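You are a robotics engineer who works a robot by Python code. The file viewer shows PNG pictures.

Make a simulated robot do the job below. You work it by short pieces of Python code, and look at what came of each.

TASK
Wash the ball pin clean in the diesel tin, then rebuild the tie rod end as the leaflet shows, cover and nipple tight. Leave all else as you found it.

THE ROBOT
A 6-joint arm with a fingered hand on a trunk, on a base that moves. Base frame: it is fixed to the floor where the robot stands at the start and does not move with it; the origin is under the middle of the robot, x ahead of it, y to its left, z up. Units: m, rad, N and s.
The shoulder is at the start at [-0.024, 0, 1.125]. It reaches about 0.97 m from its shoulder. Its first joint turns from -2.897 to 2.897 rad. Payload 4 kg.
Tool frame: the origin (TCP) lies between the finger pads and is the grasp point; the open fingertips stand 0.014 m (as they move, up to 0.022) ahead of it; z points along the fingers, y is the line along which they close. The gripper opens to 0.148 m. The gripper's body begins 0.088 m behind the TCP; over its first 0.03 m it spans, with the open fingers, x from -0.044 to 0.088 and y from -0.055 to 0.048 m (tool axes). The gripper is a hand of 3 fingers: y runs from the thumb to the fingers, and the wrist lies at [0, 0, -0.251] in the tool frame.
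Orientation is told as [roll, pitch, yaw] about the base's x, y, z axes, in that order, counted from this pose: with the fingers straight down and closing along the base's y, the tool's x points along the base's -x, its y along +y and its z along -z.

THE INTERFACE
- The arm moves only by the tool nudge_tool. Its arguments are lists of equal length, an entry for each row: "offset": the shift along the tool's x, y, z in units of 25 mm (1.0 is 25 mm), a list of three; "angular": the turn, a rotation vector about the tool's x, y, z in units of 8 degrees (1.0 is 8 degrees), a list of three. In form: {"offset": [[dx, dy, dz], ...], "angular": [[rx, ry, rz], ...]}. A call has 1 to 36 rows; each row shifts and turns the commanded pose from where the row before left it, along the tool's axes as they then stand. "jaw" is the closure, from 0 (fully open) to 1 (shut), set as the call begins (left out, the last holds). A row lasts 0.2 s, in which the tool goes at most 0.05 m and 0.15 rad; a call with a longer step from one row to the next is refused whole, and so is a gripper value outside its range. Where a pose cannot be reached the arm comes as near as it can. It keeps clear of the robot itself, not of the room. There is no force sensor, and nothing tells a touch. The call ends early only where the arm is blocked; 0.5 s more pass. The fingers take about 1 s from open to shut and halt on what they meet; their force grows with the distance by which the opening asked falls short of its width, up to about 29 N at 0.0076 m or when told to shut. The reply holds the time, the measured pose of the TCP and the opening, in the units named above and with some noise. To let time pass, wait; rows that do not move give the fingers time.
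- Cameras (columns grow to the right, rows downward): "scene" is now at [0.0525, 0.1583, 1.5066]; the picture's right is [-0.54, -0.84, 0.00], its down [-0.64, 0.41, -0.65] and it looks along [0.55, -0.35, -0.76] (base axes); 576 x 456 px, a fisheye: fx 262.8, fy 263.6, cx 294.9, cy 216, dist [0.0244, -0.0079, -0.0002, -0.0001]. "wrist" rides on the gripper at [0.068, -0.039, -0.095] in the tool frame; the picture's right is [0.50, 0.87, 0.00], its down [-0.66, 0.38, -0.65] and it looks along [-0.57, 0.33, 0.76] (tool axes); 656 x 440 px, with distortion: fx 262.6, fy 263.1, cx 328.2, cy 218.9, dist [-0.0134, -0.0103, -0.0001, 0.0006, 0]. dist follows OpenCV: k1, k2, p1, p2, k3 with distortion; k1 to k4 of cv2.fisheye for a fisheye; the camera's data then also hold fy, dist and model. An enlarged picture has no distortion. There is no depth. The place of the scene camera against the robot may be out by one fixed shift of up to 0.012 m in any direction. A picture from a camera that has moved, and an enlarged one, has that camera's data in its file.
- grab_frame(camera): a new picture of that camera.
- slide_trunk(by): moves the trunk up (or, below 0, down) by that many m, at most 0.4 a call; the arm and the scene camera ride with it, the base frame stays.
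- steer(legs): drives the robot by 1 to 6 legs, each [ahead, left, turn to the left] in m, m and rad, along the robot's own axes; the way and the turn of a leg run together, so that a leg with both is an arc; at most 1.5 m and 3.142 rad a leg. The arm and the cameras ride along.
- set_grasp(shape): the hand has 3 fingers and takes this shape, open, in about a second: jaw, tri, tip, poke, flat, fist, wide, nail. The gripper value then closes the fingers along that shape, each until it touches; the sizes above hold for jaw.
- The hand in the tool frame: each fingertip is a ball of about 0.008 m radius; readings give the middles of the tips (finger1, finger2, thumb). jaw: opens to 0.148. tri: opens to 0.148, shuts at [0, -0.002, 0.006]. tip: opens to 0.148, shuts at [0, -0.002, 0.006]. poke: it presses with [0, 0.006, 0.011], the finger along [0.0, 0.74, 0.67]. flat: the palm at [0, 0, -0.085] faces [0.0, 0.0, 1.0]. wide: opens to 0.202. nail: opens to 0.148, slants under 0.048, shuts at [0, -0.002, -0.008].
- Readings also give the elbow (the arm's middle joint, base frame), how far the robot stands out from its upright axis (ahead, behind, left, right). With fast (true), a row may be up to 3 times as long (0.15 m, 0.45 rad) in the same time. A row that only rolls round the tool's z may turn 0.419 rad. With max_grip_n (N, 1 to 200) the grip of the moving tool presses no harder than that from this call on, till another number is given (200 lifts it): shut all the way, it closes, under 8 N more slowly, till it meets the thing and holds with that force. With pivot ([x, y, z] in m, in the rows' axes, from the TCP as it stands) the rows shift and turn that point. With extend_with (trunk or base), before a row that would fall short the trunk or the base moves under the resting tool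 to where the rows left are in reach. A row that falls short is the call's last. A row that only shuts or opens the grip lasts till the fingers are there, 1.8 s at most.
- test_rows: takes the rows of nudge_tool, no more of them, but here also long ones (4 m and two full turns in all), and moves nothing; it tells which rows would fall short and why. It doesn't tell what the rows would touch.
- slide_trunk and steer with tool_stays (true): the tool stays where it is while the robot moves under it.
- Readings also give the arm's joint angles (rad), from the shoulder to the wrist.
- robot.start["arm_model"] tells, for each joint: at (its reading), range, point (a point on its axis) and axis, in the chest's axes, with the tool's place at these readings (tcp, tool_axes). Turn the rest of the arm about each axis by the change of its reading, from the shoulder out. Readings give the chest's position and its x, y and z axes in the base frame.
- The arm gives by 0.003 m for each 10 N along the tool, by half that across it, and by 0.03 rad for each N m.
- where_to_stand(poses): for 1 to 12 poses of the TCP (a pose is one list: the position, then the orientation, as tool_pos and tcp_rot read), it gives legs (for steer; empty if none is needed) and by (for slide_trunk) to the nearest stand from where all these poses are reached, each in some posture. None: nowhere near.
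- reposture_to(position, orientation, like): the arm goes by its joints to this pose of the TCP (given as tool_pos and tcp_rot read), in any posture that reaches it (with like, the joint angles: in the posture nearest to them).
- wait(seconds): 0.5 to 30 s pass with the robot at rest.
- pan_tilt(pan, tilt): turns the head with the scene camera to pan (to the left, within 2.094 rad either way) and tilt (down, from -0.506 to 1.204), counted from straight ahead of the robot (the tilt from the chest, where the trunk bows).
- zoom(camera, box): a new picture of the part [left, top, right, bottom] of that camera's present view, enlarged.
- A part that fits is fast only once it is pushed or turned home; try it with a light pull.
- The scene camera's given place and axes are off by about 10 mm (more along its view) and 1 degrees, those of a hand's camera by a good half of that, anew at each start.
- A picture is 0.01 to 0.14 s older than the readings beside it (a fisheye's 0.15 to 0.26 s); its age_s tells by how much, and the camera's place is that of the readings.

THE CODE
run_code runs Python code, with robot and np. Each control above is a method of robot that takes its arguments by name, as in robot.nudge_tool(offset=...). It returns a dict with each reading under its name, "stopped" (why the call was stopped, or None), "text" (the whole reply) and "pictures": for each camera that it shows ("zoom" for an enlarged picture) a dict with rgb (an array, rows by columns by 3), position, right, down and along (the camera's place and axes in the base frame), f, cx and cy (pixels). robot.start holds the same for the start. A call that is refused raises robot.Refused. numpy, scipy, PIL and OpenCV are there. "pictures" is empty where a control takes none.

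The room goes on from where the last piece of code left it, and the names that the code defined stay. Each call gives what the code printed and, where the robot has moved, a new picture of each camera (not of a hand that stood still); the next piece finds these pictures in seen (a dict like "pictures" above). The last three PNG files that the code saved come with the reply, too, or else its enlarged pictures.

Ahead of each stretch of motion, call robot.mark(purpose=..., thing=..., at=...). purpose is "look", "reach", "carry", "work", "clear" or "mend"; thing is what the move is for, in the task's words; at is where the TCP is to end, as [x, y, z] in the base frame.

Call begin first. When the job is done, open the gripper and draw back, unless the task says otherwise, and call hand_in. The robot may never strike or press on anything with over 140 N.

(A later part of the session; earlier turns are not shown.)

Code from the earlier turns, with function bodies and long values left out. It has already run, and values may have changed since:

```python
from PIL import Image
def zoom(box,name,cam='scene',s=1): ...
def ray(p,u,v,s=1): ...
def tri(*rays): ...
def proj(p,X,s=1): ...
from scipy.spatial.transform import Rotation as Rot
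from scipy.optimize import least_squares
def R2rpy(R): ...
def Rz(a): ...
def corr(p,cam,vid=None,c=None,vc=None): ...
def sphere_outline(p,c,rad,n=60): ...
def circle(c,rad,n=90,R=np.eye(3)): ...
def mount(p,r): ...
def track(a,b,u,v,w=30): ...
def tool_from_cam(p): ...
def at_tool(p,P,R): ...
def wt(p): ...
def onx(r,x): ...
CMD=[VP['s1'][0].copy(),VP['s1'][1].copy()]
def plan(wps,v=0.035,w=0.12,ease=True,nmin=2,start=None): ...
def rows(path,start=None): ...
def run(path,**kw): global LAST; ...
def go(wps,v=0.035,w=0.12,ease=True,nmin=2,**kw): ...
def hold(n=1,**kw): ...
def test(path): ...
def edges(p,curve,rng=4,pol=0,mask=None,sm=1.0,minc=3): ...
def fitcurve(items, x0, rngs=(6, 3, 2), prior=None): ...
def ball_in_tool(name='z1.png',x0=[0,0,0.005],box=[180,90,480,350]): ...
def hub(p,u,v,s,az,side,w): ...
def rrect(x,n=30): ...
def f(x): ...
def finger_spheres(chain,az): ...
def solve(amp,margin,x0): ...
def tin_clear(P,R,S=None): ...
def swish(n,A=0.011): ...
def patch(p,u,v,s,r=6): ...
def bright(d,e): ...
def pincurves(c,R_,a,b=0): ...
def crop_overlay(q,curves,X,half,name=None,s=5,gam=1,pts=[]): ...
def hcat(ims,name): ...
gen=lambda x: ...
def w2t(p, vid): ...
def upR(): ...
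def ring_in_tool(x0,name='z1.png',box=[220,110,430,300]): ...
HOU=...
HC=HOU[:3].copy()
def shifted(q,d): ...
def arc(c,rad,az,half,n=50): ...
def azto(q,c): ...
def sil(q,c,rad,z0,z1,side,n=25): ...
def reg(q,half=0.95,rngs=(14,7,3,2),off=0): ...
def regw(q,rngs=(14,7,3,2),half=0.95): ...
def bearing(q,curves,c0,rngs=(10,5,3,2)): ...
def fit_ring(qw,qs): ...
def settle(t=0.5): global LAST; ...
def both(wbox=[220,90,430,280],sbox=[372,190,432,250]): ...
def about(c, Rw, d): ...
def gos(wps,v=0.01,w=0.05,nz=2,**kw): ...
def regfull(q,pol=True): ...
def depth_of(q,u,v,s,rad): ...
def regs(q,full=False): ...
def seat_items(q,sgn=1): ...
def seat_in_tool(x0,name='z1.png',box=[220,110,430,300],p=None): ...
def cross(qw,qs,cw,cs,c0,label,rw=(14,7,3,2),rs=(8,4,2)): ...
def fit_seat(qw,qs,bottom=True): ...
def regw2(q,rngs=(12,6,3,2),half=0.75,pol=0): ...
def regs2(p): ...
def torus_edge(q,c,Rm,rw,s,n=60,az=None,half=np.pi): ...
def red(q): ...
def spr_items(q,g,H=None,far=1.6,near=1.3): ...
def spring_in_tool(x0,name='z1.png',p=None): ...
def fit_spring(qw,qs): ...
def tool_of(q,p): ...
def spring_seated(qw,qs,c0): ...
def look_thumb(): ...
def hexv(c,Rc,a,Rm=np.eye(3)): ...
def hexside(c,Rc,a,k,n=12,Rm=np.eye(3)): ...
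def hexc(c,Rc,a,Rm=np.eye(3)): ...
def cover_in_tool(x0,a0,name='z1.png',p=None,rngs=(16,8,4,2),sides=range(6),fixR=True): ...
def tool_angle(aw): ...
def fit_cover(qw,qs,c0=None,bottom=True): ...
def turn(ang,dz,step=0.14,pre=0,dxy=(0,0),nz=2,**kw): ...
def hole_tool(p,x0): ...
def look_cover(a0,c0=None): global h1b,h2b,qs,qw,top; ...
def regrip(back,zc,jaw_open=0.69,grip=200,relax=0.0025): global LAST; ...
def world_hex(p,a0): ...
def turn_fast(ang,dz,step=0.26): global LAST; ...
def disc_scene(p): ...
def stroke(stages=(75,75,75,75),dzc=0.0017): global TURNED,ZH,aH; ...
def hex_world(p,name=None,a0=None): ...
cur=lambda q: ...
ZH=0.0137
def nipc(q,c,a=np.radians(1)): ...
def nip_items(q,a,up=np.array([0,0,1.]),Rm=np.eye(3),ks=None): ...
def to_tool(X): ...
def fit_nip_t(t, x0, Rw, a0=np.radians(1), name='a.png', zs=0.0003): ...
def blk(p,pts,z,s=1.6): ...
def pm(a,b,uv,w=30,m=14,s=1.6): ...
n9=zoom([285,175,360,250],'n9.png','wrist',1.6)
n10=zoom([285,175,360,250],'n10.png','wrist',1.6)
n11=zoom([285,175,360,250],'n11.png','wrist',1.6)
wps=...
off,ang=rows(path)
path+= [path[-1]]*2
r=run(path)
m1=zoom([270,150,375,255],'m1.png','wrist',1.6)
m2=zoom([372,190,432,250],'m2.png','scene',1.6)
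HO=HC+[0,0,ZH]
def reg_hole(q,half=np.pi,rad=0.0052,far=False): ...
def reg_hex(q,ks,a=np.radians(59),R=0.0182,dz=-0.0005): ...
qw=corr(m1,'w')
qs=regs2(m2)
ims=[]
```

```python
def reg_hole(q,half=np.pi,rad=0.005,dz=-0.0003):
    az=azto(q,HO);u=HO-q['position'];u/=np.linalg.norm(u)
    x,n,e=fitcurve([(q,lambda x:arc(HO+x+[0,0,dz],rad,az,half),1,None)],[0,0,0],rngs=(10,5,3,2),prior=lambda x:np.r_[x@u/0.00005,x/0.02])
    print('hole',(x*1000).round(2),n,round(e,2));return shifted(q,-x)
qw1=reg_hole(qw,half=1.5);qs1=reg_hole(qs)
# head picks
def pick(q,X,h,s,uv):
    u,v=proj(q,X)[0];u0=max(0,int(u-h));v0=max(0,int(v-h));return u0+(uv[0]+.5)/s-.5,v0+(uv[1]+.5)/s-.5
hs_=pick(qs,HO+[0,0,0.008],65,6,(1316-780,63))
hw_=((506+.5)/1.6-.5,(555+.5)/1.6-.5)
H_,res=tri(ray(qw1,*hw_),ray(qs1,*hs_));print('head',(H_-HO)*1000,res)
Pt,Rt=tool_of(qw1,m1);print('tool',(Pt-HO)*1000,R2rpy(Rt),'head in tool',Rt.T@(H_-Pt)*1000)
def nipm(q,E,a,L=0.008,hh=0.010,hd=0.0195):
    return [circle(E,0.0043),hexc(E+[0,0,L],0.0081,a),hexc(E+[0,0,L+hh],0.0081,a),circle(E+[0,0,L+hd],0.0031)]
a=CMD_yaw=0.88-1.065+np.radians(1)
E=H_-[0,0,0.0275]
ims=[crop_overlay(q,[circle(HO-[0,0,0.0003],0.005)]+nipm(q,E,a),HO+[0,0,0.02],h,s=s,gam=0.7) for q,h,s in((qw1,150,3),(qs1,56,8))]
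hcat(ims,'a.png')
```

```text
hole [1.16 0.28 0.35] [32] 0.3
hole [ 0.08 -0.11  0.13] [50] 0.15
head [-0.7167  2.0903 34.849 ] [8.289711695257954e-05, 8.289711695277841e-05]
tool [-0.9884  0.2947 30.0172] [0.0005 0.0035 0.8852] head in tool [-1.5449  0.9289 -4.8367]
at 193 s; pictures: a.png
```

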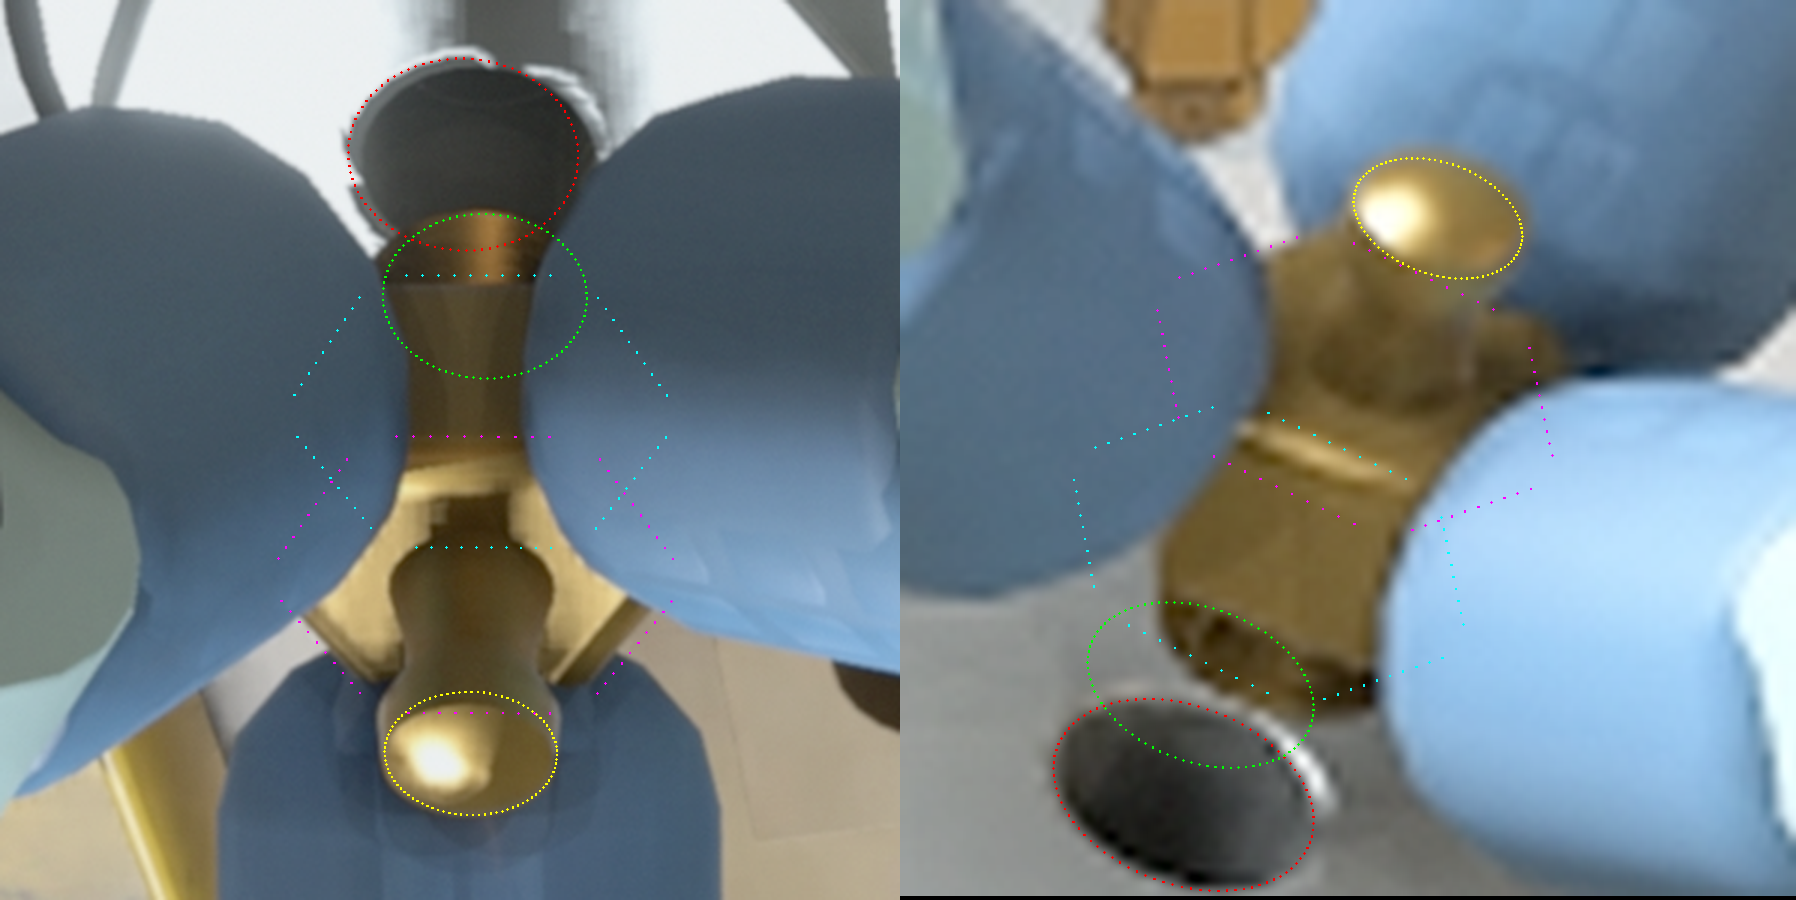

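```python
def p2c(q,curve,uv):
    c=proj(q,curve);uv=np.array(uv,float);a=c[:-1];b=c[1:];d=b-a
    t=np.clip(((uv-a)*d).sum(1)/((d*d).sum(1)+1e-12),0,1);e=uv-(a+t[:,None]*d);i=np.argmin((e*e).sum(1))
    return (d[i,0]*e[i,1]-d[i,1]*e[i,0])/np.linalg.norm(d[i])
def hexfull(c,R,a,Rm=np.eye(3)):
    t=a+np.arange(7)*np.pi/3;return c+R*np.stack([np.cos(t),np.sin(t),0*t],1)@Rm.T
def ncurves(B,tx,ty,a,D):
    L,rt,hh,hd,rc,rn,Rh=D;Rm=Rot.from_rotvec([tx,ty,0]).as_matrix();z=Rm[:,2]
    return dict(end=circle(B-L*z,rt,60,Rm),base=hexfull(B,Rh,a,Rm),top=hexfull(B+hh*z,Rh,a,Rm),ch=hexfull(B+(hh+.0005)*z,Rh-.0006,a,Rm),neck=circle(B+(hh+.001)*z,rn,60,Rm),cap=circle(B+hd*z,rc,60,Rm))
Xc=HO+[0,0,0.02]
pw=lambda uv:pick(qw1,Xc,150,3,uv);ps=lambda uv:pick(qs1,Xc,56,8,(uv[0]-900,uv[1]));p9=lambda uv:((uv[0]+.5)/1.6-.5,(uv[1]+.5)/1.6-.5)
OW=[('end',pw(u)) for u in[(478,210),(420,222),(535,223),(380,258)]]+[('base',pw(u)) for u in[(395,284),(528,283)]]+[('top',pw(u)) for u in[(415,463),(520,461),(310,622),(360,672),(645,612),(590,668)]]+[('neck',pw(u)) for u in[(472,543),(389,592),(556,592),(410,558),(535,558)]]+[('cap',pw(u)) for u in[(471,817),(384,757),(558,757),(471,703),(410,799),(532,799)]]
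OS=[('end',ps(u)) for u in[(1200,680),(1250,706),(1310,719),(1370,712),(1168,645)]]+[('base',ps(u)) for u in[(1200,606),(1375,672)]]+[('ch',ps(u)) for u in[(1250,436),(1410,486)]]+[('neck',ps(u)) for u in[(1400,413),(1330,385),(1455,405)]]+[('cap',ps(u)) for u in[(1350,200),(1530,228),(1460,280),(1390,262)]]
O9=[('base',p9(u)) for u in[(405,172),(550,171),(365,218),(595,217)]]+[('top',p9(u)) for u in[(395,277),(550,276),(355,328),(598,328),(360,430),(600,428)]]+[('neck',p9(u)) for u in[(477,346),(415,392),(539,392)]]+[('cap',p9(u)) for u in[(472,556),(408,510),(537,510),(472,463)]]
q9=corr(n9,'w')
# wrist picture registered on the cover's hex top face corners and the hole
def regpts(q,obs):
    u=HO-q['position'];u/=np.linalg.norm(u)
    f=lambda x:np.r_[[p2c(q,g(x),uv) for g,uv in obs],x[:3]@u/0.0003,x[3]/0.05,x[4]/0.001]
    s=least_squares(f,np.zeros(5),x_scale=0.001);print('reg',(s.x*1000).round(2),np.round(s.fun,1));return shifted(q,-s.x[:3])
gh=lambda x:hexfull(HO+x[:3],0.0176+x[4],np.radians(59)+x[3]);go_=lambda x:circle(HO+x[:3]-[0,0,0.0004],0.0051)
qw2=regpts(qw,[(gh,p9(u)) for u in[(375,88),(470,73),(575,60),(347,125),(327,185),(615,83),(695,176)]]+[(go_,pw(u)) for u in[(358,160),(478,67),(597,160),(390,95),(560,92)]])
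def F(x):
    D=x[10:17];c=ncurves(x[:3],x[3],x[4],x[5],D);c9=ncurves(x[6:9],0,0,x[9],D);c9['base']=c9['base']+[0,0,x[17]]
    return np.r_[[p2c(qw2,c[k],uv)/1.0 for k,uv in OW],[p2c(qs1,c[k],uv)/0.7 for k,uv in OS],[p2c(q9,c9[k],uv)/1.2 for k,uv in O9],(x[8]-0.8425)/0.001,x[17]/0.0005,x[3:5]/0.1]
x0=np.r_[E+[0,0,0.008],0,0,a,0.6128,0.036,0.8425,np.radians(1),0.007,0.0045,0.0095,0.0195,0.0031,0.003,0.0081,0]
s=least_squares(F,x0,x_scale=0.001,loss='soft_l1');x=s.x;sd=np.sqrt(np.diag(np.linalg.inv(s.jac.T@s.jac)))
print('B-HO',(x[:3]-HO)*1000,'tilt deg',np.degrees(x[3:6]),'D',x[10:18]*1000,'\nsd',(sd*1000).round(1),'rms',np.sqrt(np.mean(s.fun**2)))
Rm=Rot.from_rotvec([x[3],x[4],0]).as_matrix();print('end',(x[:3]-x[10]*Rm[:,2]-HO)*1000)
Pt,Rt=tool_of(qw2,m1);print('tool',(Pt-HO)*1000,'B in tool',Rt.T@(x[:3]-Pt)*1000)
def dens(c): return np.concatenate([np.linspace(c[i],c[i+1],12 if len(c)<10 else 1,endpoint=False) for i in range(len(c)-1)])
c=ncurves(x[:3],x[3],x[4],x[5],x[10:17])
hcat([crop_overlay(q,[circle(HO-[0,0,0.0003],0.005)]+[dens(c[k]) for k in('end','base','top','neck','cap')],Xc,h,s=s_,gam=0.7) for q,h,s_ in((qw2,150,3),(qs1,56,8))],'a.png')
NX=x.copy()
```

```text
reg [0.61 0.68 0.58 4.36 0.31] [-0.2  0.9  0.   0.3 -0.5  0.1 -0.6  0.7 -0.9  0.8  0.2  0.5 -0.1  0.1  0.3]
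B-HO [-0.3077  0.0468 16.7171] tilt deg [-6.1625  0.6082 -8.2319] D [ 6.7784  4.4838  9.0665 18.0608  3.105   3.1317  7.7842  0.5527] 
sd [ 0.1  0.1  0.2  7.8  7.  31.   0.1  0.9  0.9 18.6  0.4  0.3  0.2  0.2  0.1  0.1  0.1  0.3] rms 1.1936084179119963
end [-0.3795 -0.6808  9.9782]
tool [-0.4308 -0.1011 29.7886] B in tool [-0.238  -0.0079 13.0707]
at 193 s; pictures: a.png
```

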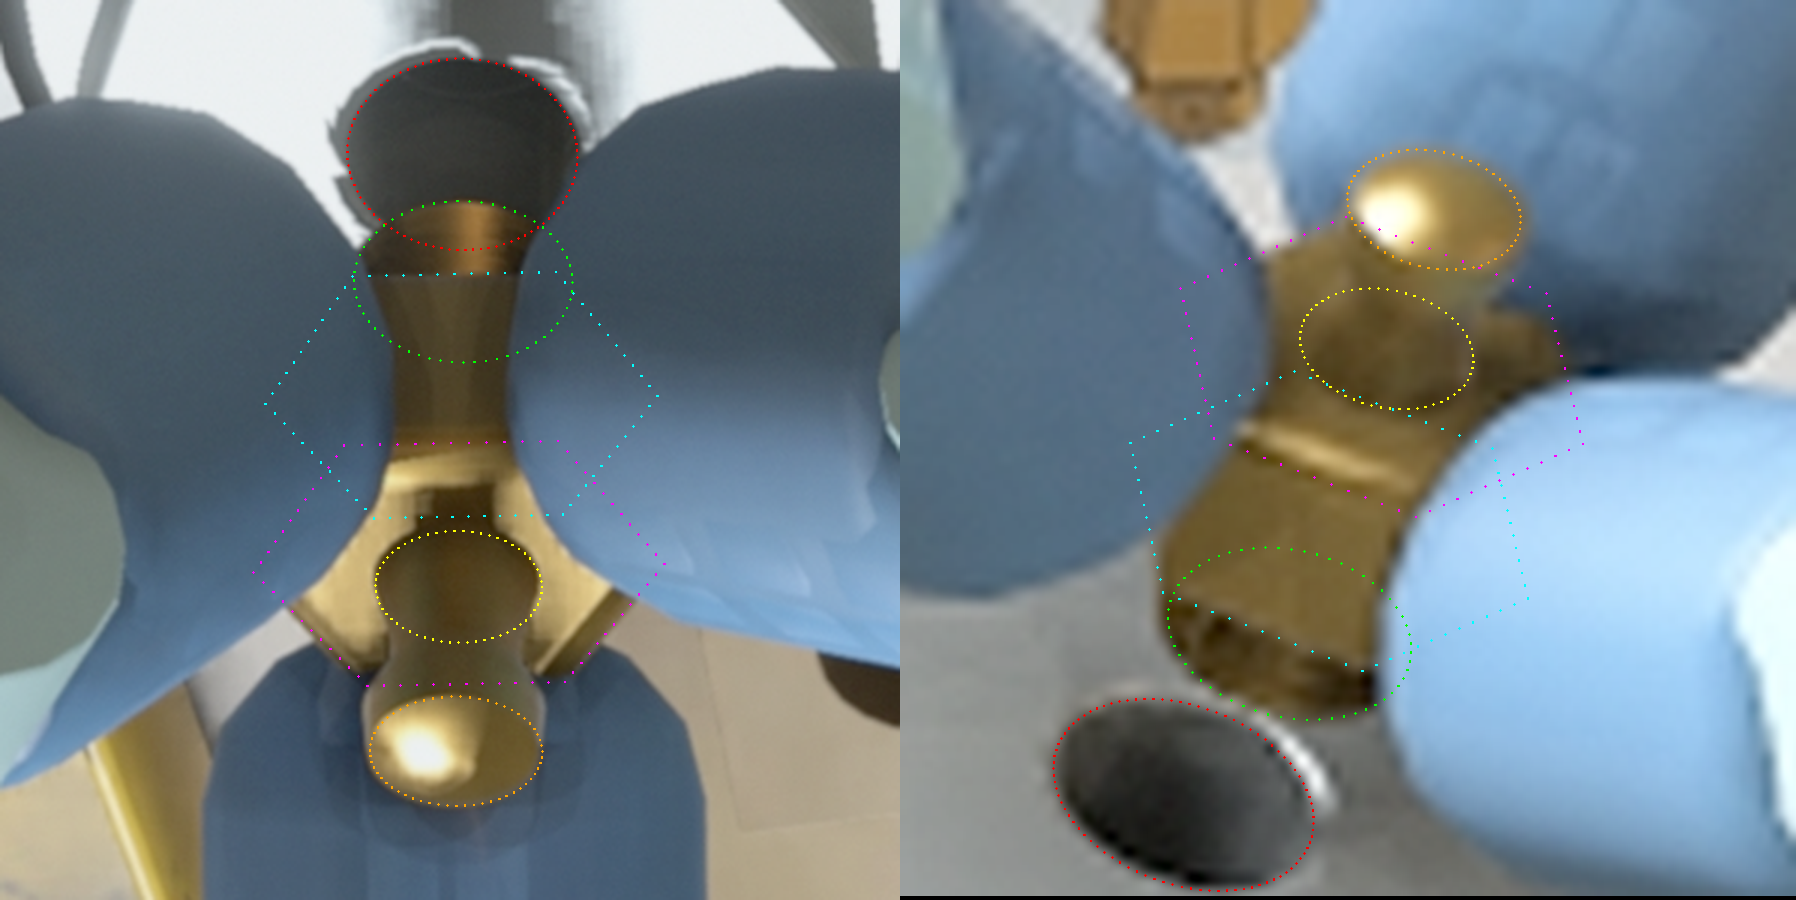

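```python
m3=zoom([285,175,360,250],'m3.png','wrist',1.6)
hcat([Image.fromarray(p['rgb'][:,230:400]).resize((425,1110),Image.LANCZOS) for p in (n9,n10,n11,m3)],'a.png')
```

```text
at 193 s; pictures: m3.png, a.png
```

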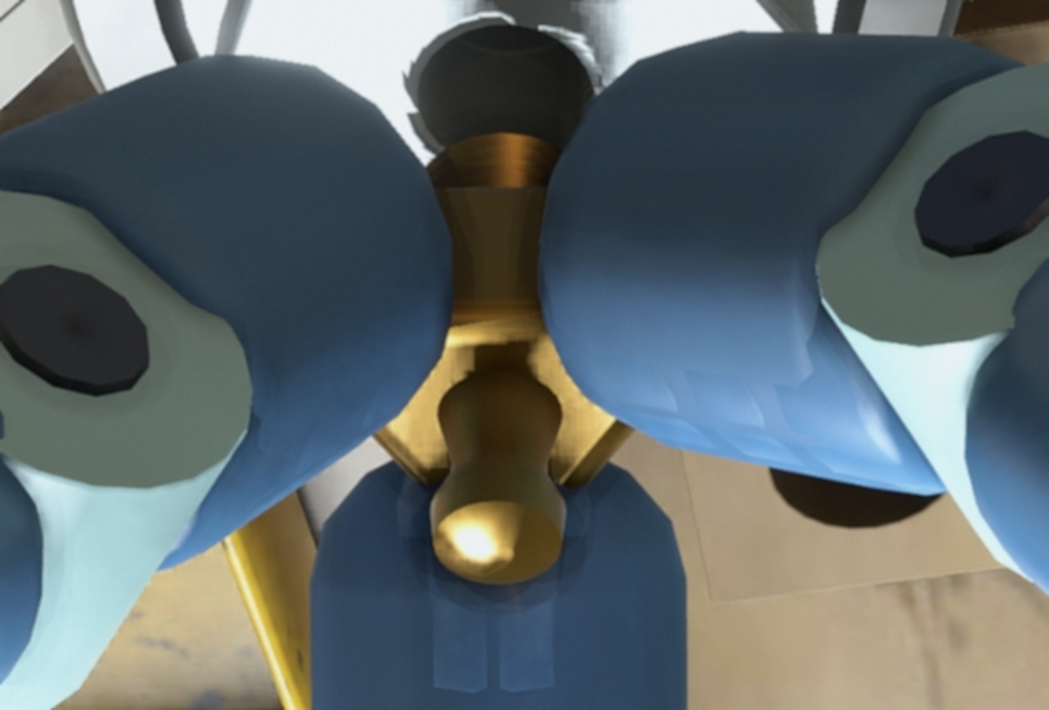

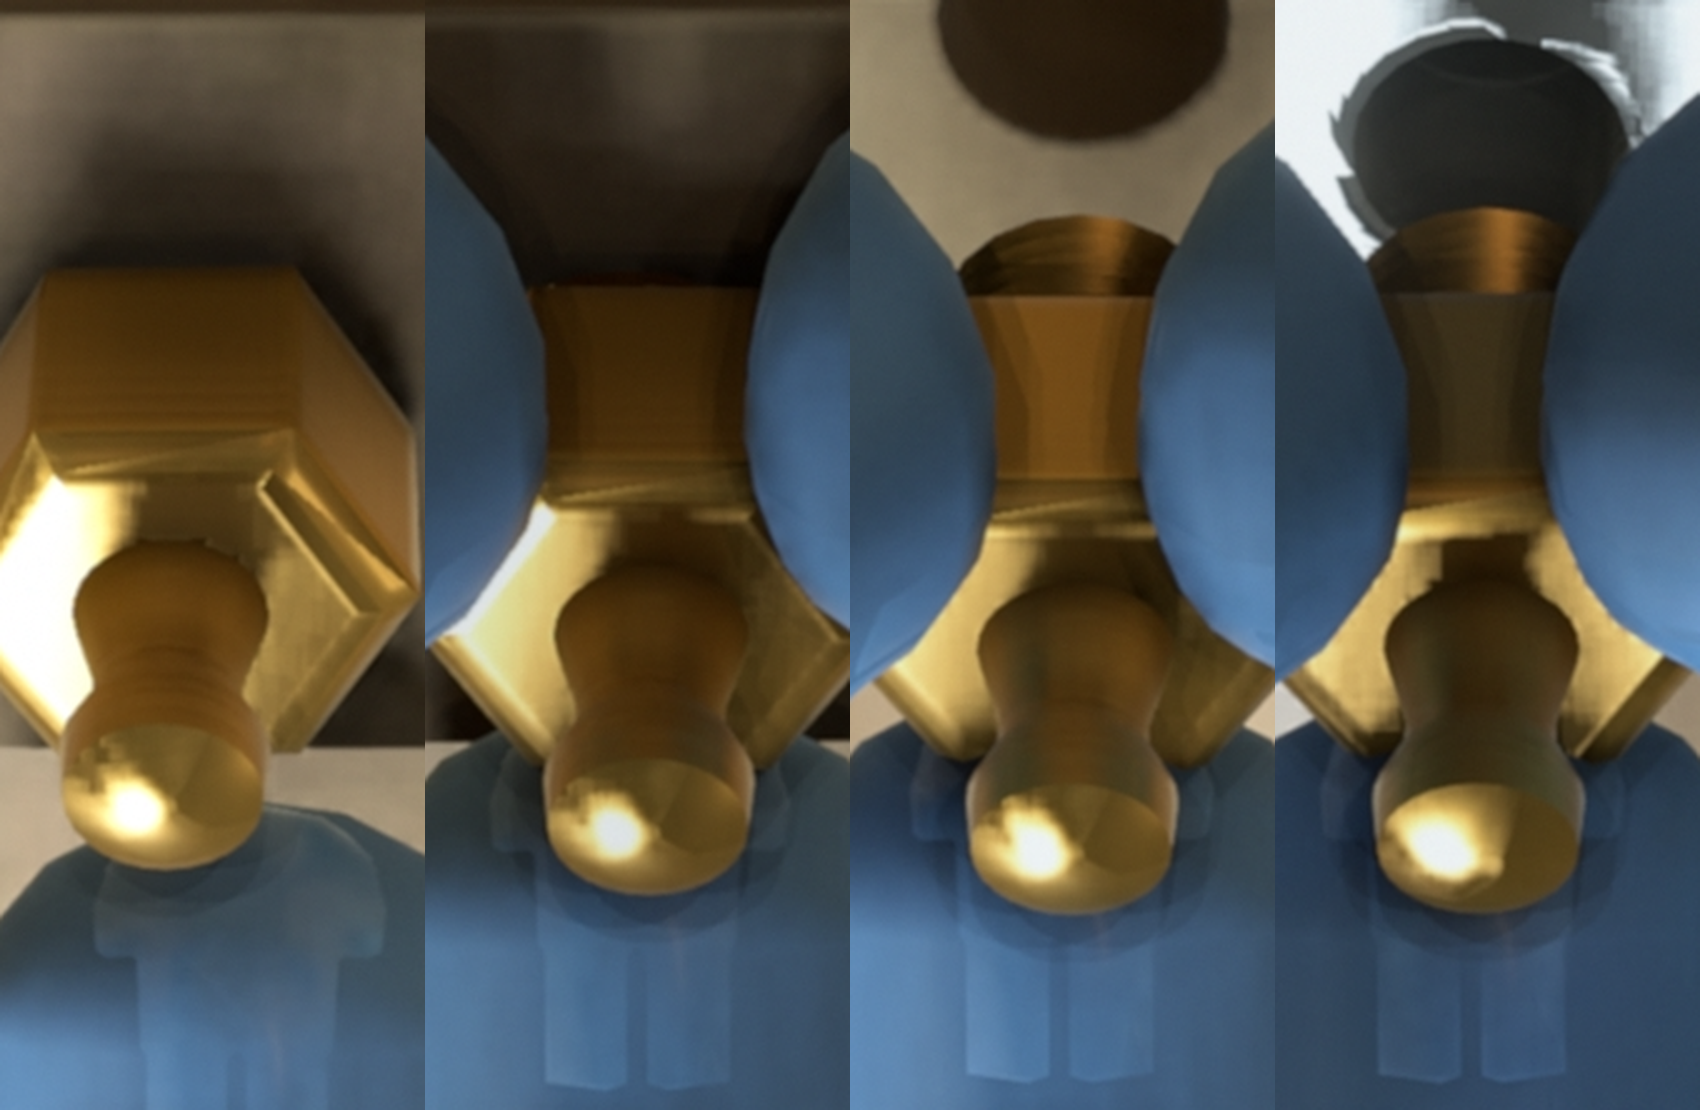

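```python
x=NX;ND=x[10:17].copy()
Rn_=Rot.from_rotvec(np.radians([-5.8,0.7,0])).as_matrix()
Eend=x[:3]-ND[0]*Rn_[:,2]
Et=Rt.T@(Eend-Pt);At=Rt.T@Rn_[:,2];print('end in tool',Et*1000,'axis',At)
Rl=Rn_.T@Rt          # tool orientation that makes the nipple upright
Rl=Rz(-0.02)@Rl
tgt=HO+[0,0,0.003]-Rl@Et-np.array([0.0002,0.0003,0.0008])
print(tgt,R2rpy(Rl))
path=plan([(tgt,Rl)],v=0.004,w=0.04,ease=False);path+=[path[-1]]*2
off,ang=rows(path);print(robot.test_rows(offset=off,angular=ang)['text'][:200])
robot.mark(purpose='carry',thing='grease nipple',at=[float(v) for v in tgt-[0,0,0.005]])
r=run(path);print(r['fingertips'])
m4=zoom([270,150,375,255],'m4.png','wrist',1.6)
m5=zoom([372,190,432,250],'m5.png','scene',1.6)
```

```text
end in tool [ 0.321  -0.3808 19.8158] axis [-0.0825  0.055  -0.9951]
[ 0.6348 -0.3526  0.9922] [ 0.0552 -0.0826  0.863 ]
every row is in reach
fingertips at the last pose, as now bent (base frame): [[0.625, -0.356, 0.988], [0.638, -0.339, 0.989], [0.644, -0.36, 0.987]]
t 194.5 stopped None cmd [ 0.6348 -0.3526  0.9922] [ 0.055 -0.083  0.863] err mm [ 1.5 -0.4  1.8] mrad [-1. -5. -2.] gap 0.0124 q [0.927, 0.284, 0.0, 1.993, 0.279, 0.824, -3.009]
[[0.0096, 0.0052, 0.005], [-0.0121, 0.0063, 0.0052], [0.0, -0.0119, 0.005]]
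at 195 s; pictures: scene, wrist, m4.png, m5.png
```

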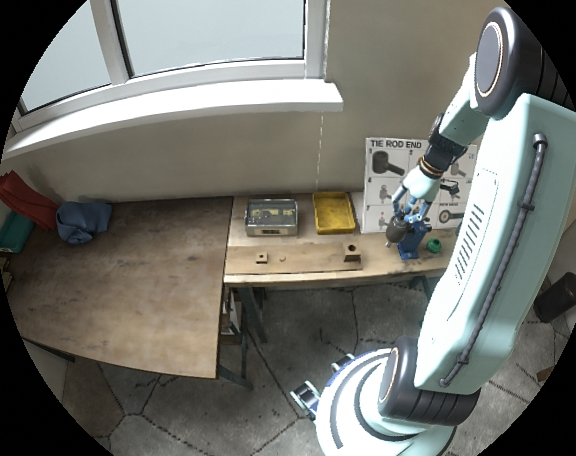

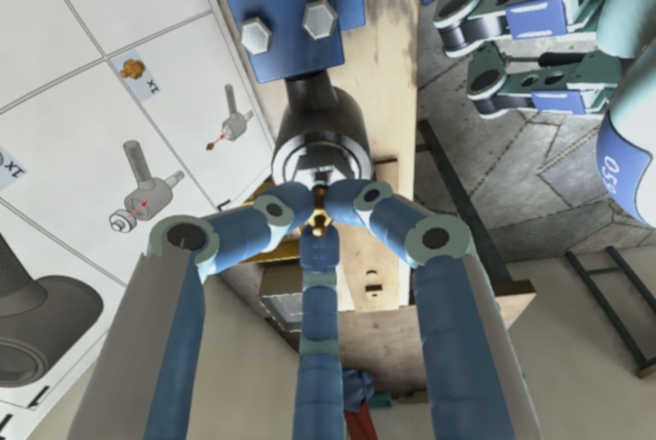

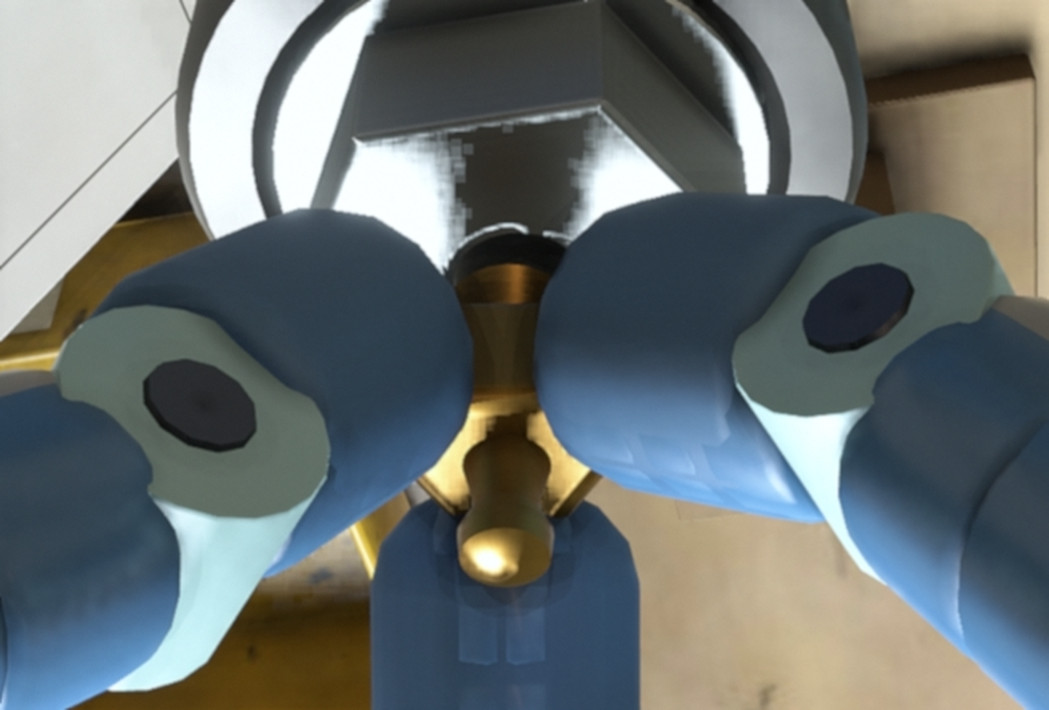

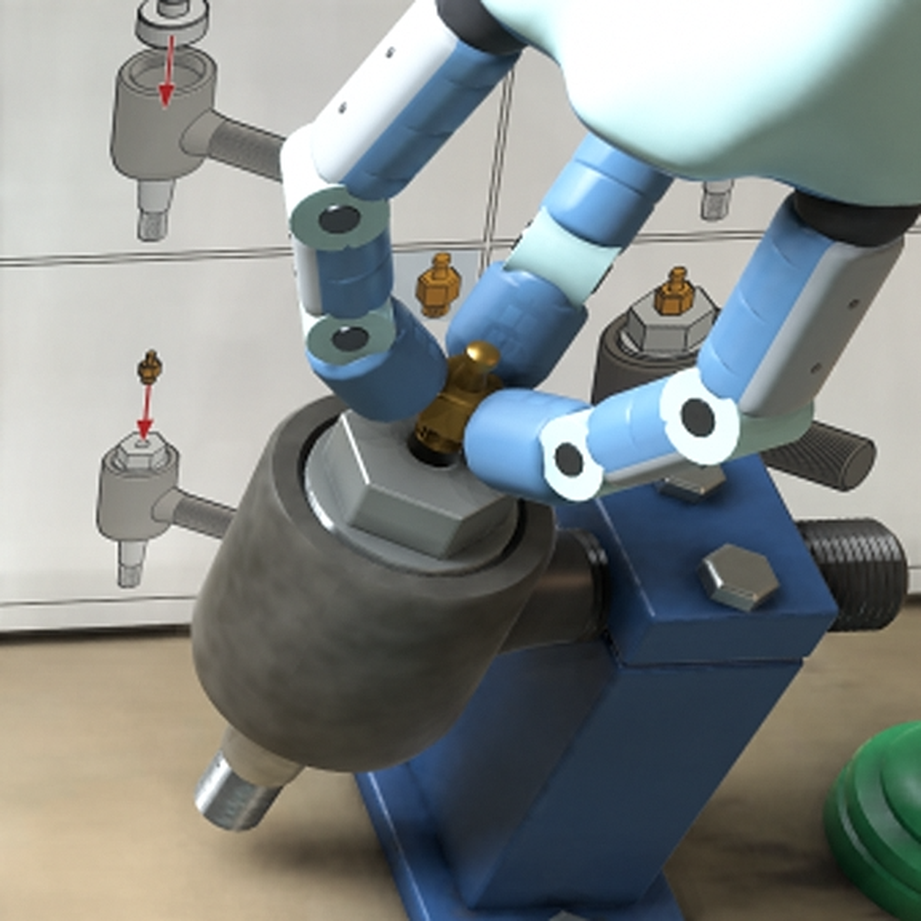

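```python
def nip_pose(mw,ms,hexpts,holepts,capS,show=True):
    qw=corr(mw,'w');qs=regs2(ms)
    qw=regpts(qw,[(gh,p9(u)) for u in hexpts]+[(go_,p9(u)) for u in holepts])
    qs=shifted(qs,-np.array([0.00008,-0.00011,0.00013]))
    Pt,Rt=tool_of(qw,mw)
    capt=Et+At*(ND[0]+ND[3])
    capw=Pt+Rt@capt
    # slide along the wrist ray to meet the scene ray
    o=qw['position'];d=(capw-o)/np.linalg.norm(capw-o)
    H,res=tri((o,d),ray(qs,*capS,1.6));sh=H-capw
    E=Pt+Rt@Et+sh;ax=Rt@At
    print('end-HO',((E-HO)*1000).round(2),'axis',ax.round(3),'shift',(sh*1000).round(2),'miss',round(res[0]*2000,2),'tool-cmd',((Pt+sh-CMD[0])*1000).round(2))
    rv=np.cross([0,0,1],ax);a=R2rpy(Rt)[2]-0.885+NX[5]
    c=ncurves(E+ax*ND[0],rv[0],rv[1],a,ND)
    if show: hcat([crop_overlay(q,[circle(HO-[0,0,0.0003],0.005)]+[dens(c[k]) for k in('end','base','top','neck','cap')],HO+[0,0,0.014],h,s=s_,gam=0.7) for q,h,s_ in((qw,150,3),(qs,56,8))],'a.png')
    return E
E=nip_pose(m4,m5,[(375,139),(480,124),(585,110),(348,165),(335,203),(625,132),(670,177)],[(455,258),(505,232),(550,238)],(482,353.5))
```

```text
regs2 [-0.59  0.62 -0.53] 5 [0.12 0.12]
reg [ 1.79 -1.3  -0.79 -5.91  0.34] [-0.6 -0.1 -0.2  0.1 -0.3  0.3  0.8  1.5 -0.6 -0.  -0.1 -0.1  0.3]
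end-HO [ 0.26 -0.29  3.13] axis [-0.005  0.002  1.   ] shift [ 0.04  0.37 -0.36] miss 0.13 tool-cmd [0.37 0.05 0.93]
at 195 s; pictures: a.png
```

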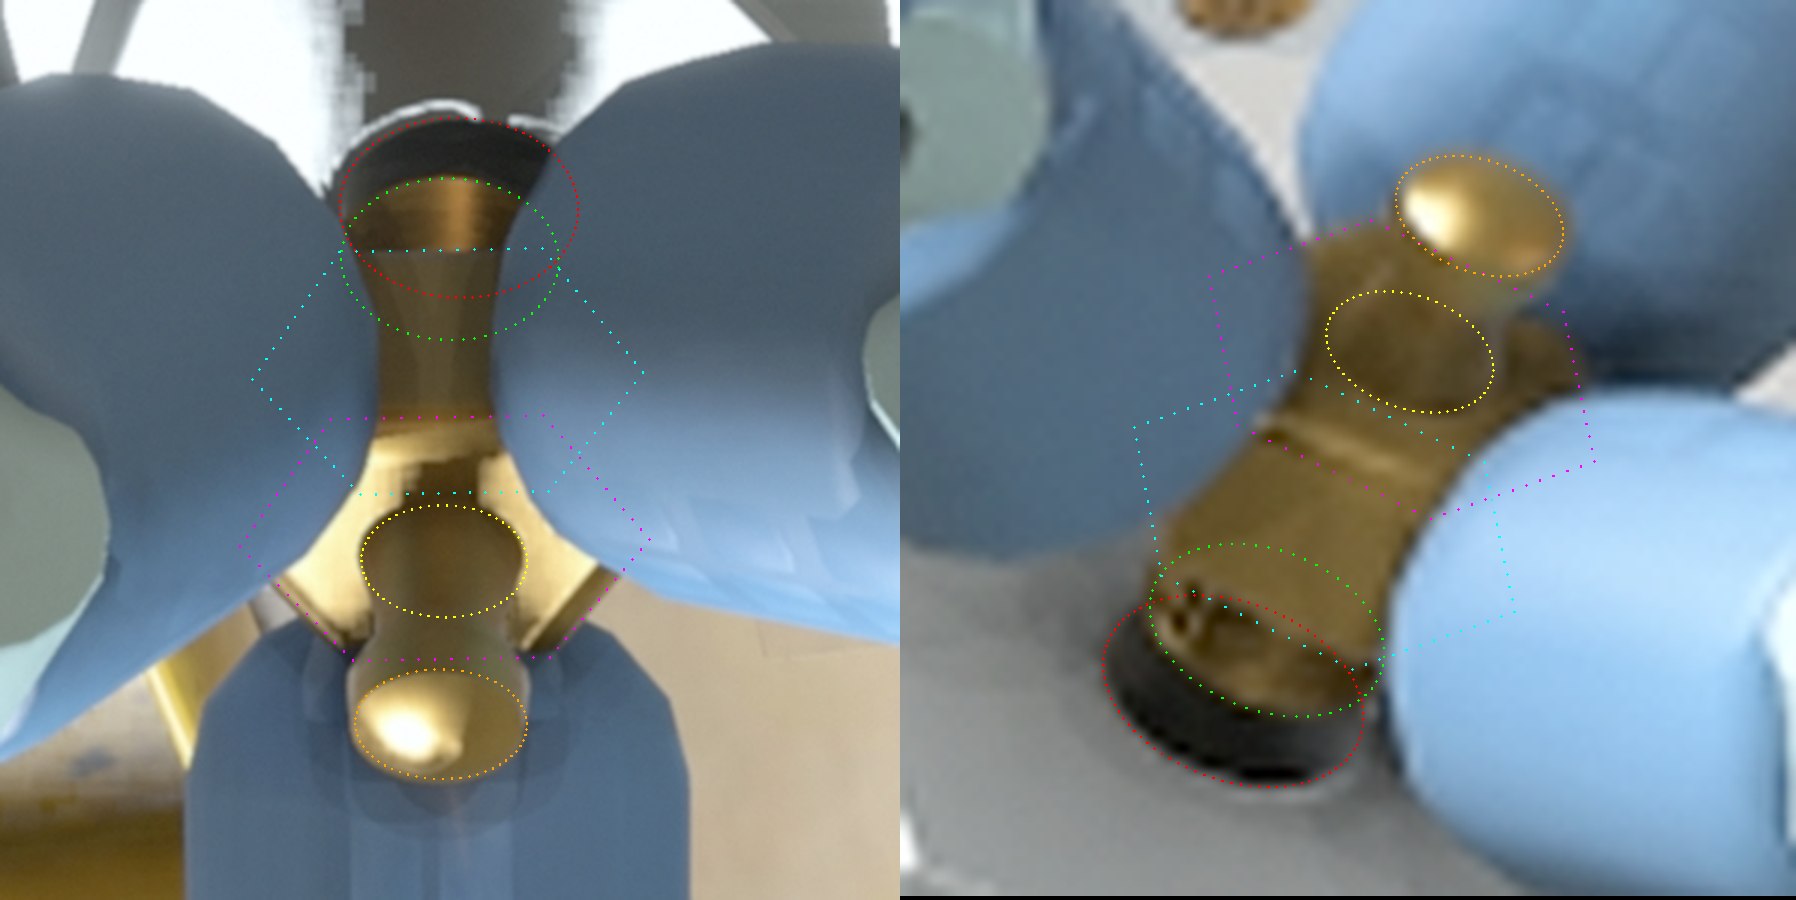

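```python
r=gos([(CMD[0]+[-0.0002,0.0002,-0.0052],None)],v=0.002,nz=3);print(r['fingertips'])
m6=zoom([270,150,375,255],'m6.png','wrist',1.6)
m7=zoom([372,190,432,250],'m7.png','scene',1.6)
```

```text
t 196.2 stopped None cmd [ 0.6346 -0.3524  0.987 ] [ 0.055 -0.083  0.863] err mm [0.3 0.3 1.7] mrad [-1. -5. -2.] gap 0.0111 q [0.925, 0.291, 0.0, 2.002, 0.283, 0.808, -3.011]
[[0.0104, 0.005, 0.0059], [-0.0121, 0.0063, 0.0052], [-0.0002, -0.011, 0.006]]
at 196 s; pictures: scene, wrist, m6.png, m7.png
```

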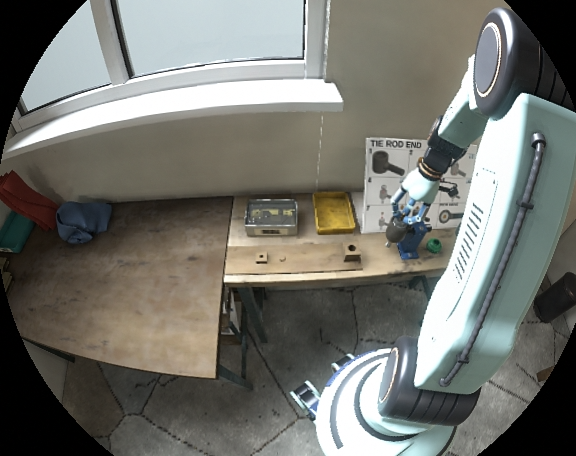

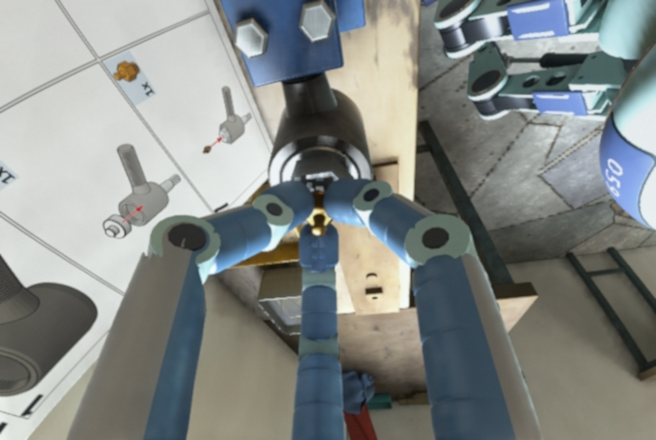

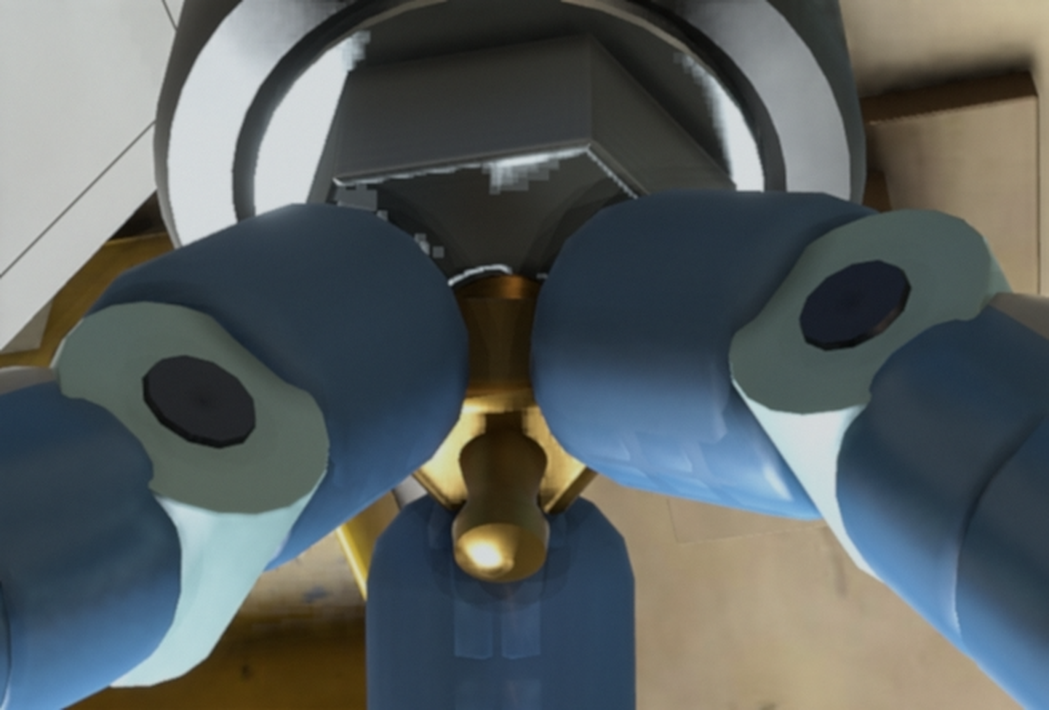

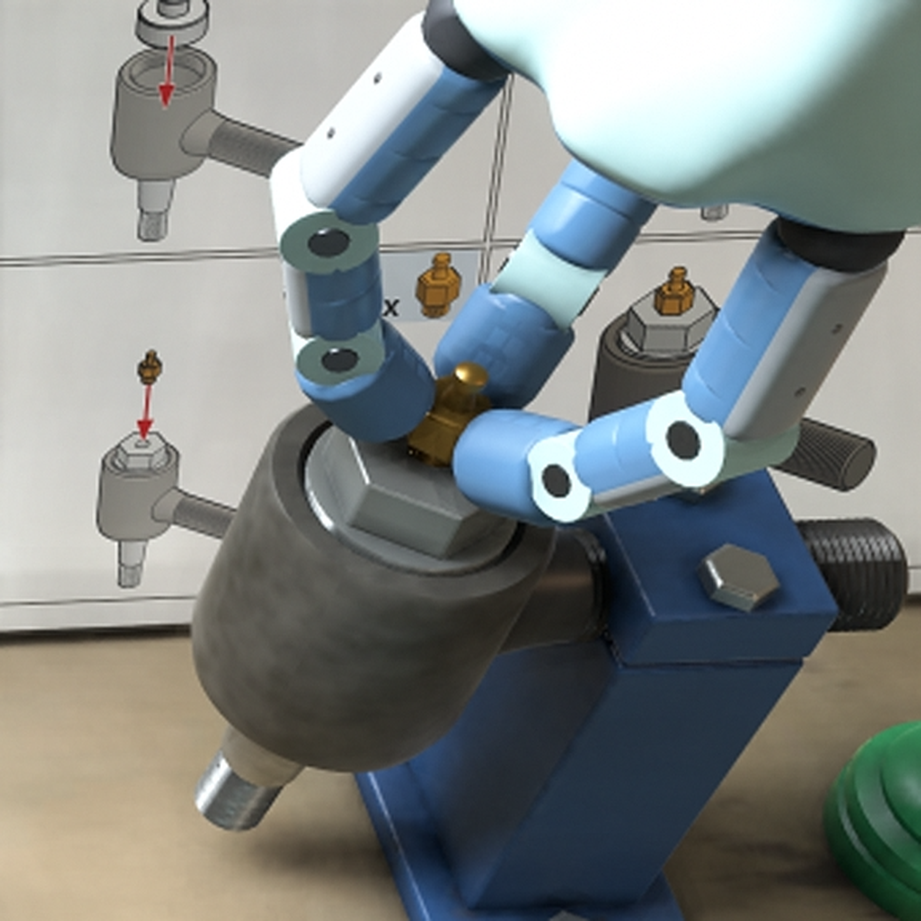

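```python
def capfit(ms,uv,label=''):
    qs=shifted(regs2(ms),-np.array([0.00008,-0.00011,0.00013]))
    o,d=ray(qs,*uv,1.6);c,res=tri((o,d),(HO,np.array([0,0,1.])))
    x,n,e=fitcurve([(qs,lambda x:sphere_outline(qs,x,0.0032,40),0,None)],c,rngs=(2,),prior=lambda x:(x-c)/0.0001)
    print(label,'cap above cover',round((c[2]-HO[2])*1000,2),'hex base gap',round((c[2]-HO[2]-ND[3])*1000,2),'side miss',round(res[0]*2000,2));return qs,c
E=nip_pose(m6,m7,[(355,181),(470,165),(575,150),(600,160),(630,189)],[(460,283),(500,273),(535,278)],(469.5,376.5))
capfit(m7,(469.5,376.5));
```

```text
regs2 [-0.6   0.28 -0.53] 5 [0.14 0.12]
reg [ 1.18 -0.02  0.23  3.37  0.25] [-0.2 -0.2  0.1  0.   0.3  0.6 -0.5  0.1 -0.   0.1  0.3]
end-HO [-0.46  0.46 -2.53] axis [-0.007  0.002  1.   ] shift [-0.07  0.18 -0.26] miss 0.29 tool-cmd [-0.2   0.6   0.47]
regs2 [-0.6   0.28 -0.53] 5 [0.14 0.12]
 cap above cover 21.4 hex base gap 3.34 side miss 0.06
at 196 s; pictures: a.png
```

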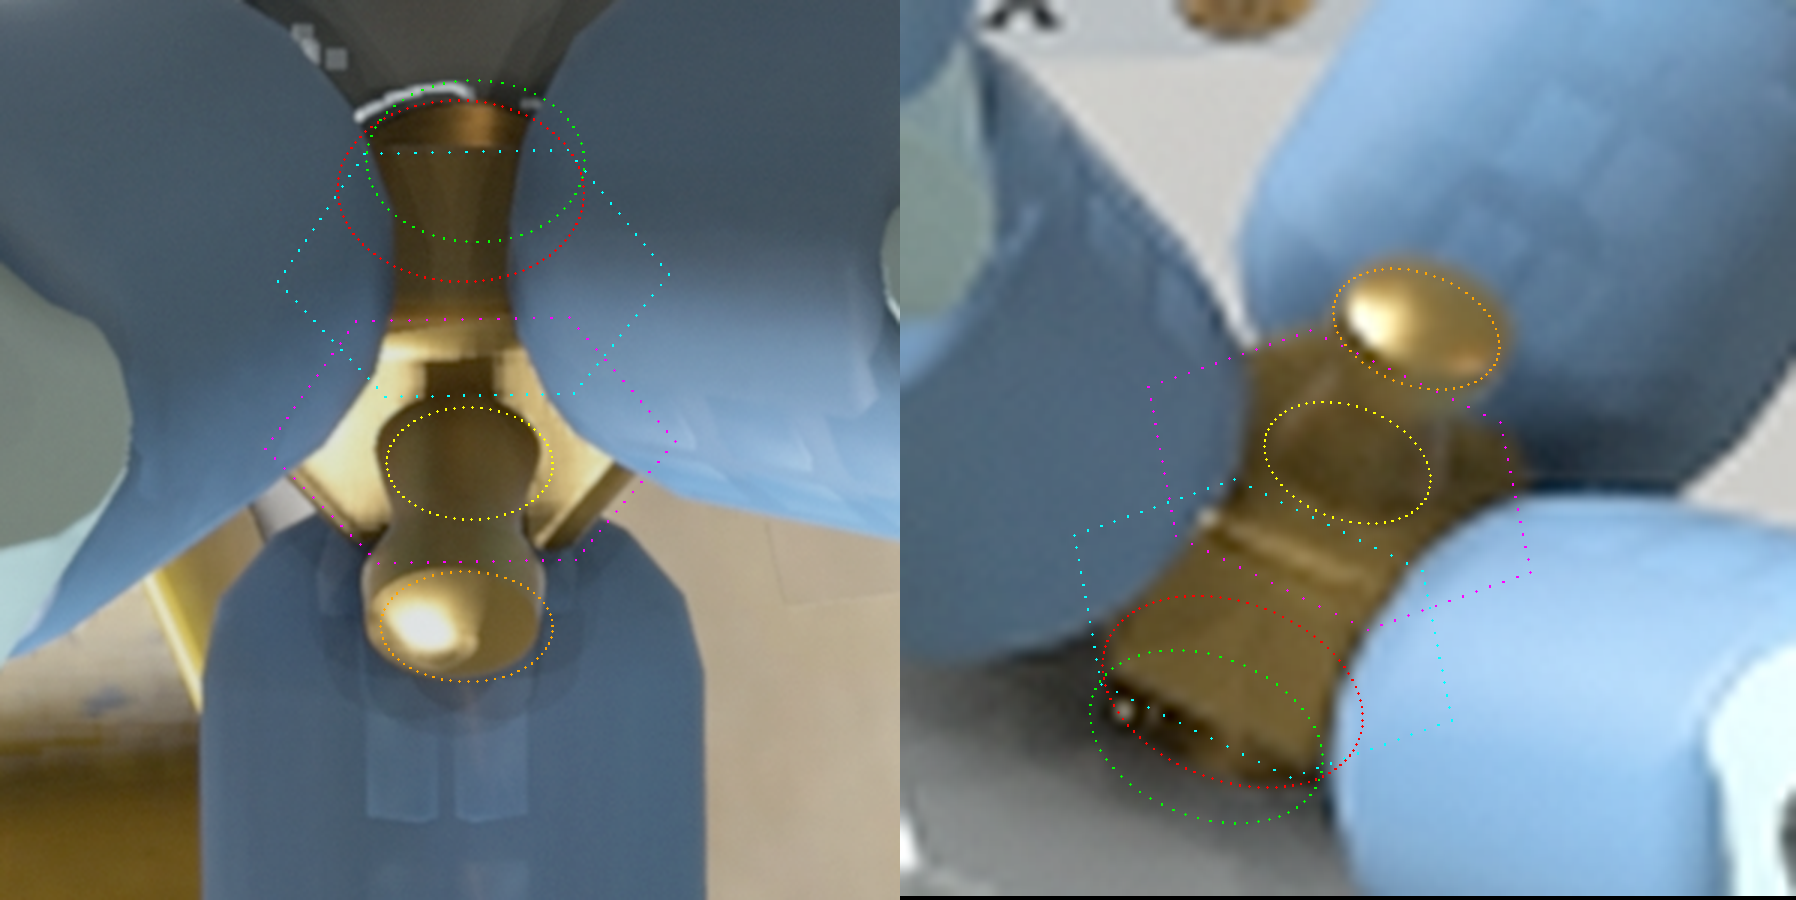

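```python
piv=CMD[0]+CMD[1]@Et;print('pivot now',piv)
PV=np.array([0.6350,-0.3511,0])
def cone(ang,dz,pre=0,step=0.14,nz=2,shift=(0,0)):
    n=int(np.ceil(ang/step));P0=CMD[0]+[0,0,-pre];Ra=CMD[1].copy();c=CMD[0]+CMD[1]@Et;path=[(P0,Ra)] if pre else []
    for i in range(1,n+1):
        Rw=Rz(-ang*i/n);path.append((c+Rw@(P0-c)+np.array([shift[0],shift[1],-dz])*i/n,Rw@Ra))
    return path+[path[-1]]*nz
path=cone(np.radians(270),0.001,pre=0.001,nz=0)
off,ang=rows(path);print(len(path),robot.test_rows(offset=off,angular=ang)['text'][:300])
robot.mark(purpose='work',thing='grease nipple',at=[0.635,-0.351,0.984])
r=run(cone(np.radians(120),0.0005,pre=0.001,shift=PV[:2]-piv[:2]));print(r['fingertips'])
m8=zoom([270,150,375,255],'m8.png','wrist',1.6)
m9=zoom([372,190,432,250],'m9.png','scene',1.6)
```

```text
pivot now [ 0.6349 -0.3509  0.9672]
35 every row is in reach
fingertips at the last pose, as now bent (base frame): [[0.642, -0.362, 0.981], [0.623, -0.348, 0.983], [0.644, -0.342, 0.98]]
t 200.3 stopped None cmd [ 0.6339 -0.3501  0.9855] [ 0.055 -0.083 -1.231] err mm [0.4 0.9 2.3] mrad [-5. -0.  5.] gap 0.0115 q [0.841, 0.223, 0.0, 2.101, 0.105, 0.632, -0.717]
[[0.0104, 0.005, 0.0059], [-0.013, 0.0064, 0.005], [0.0, -0.0118, 0.005]]
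at 200 s; pictures: scene, wrist, m8.png, m9.png
```

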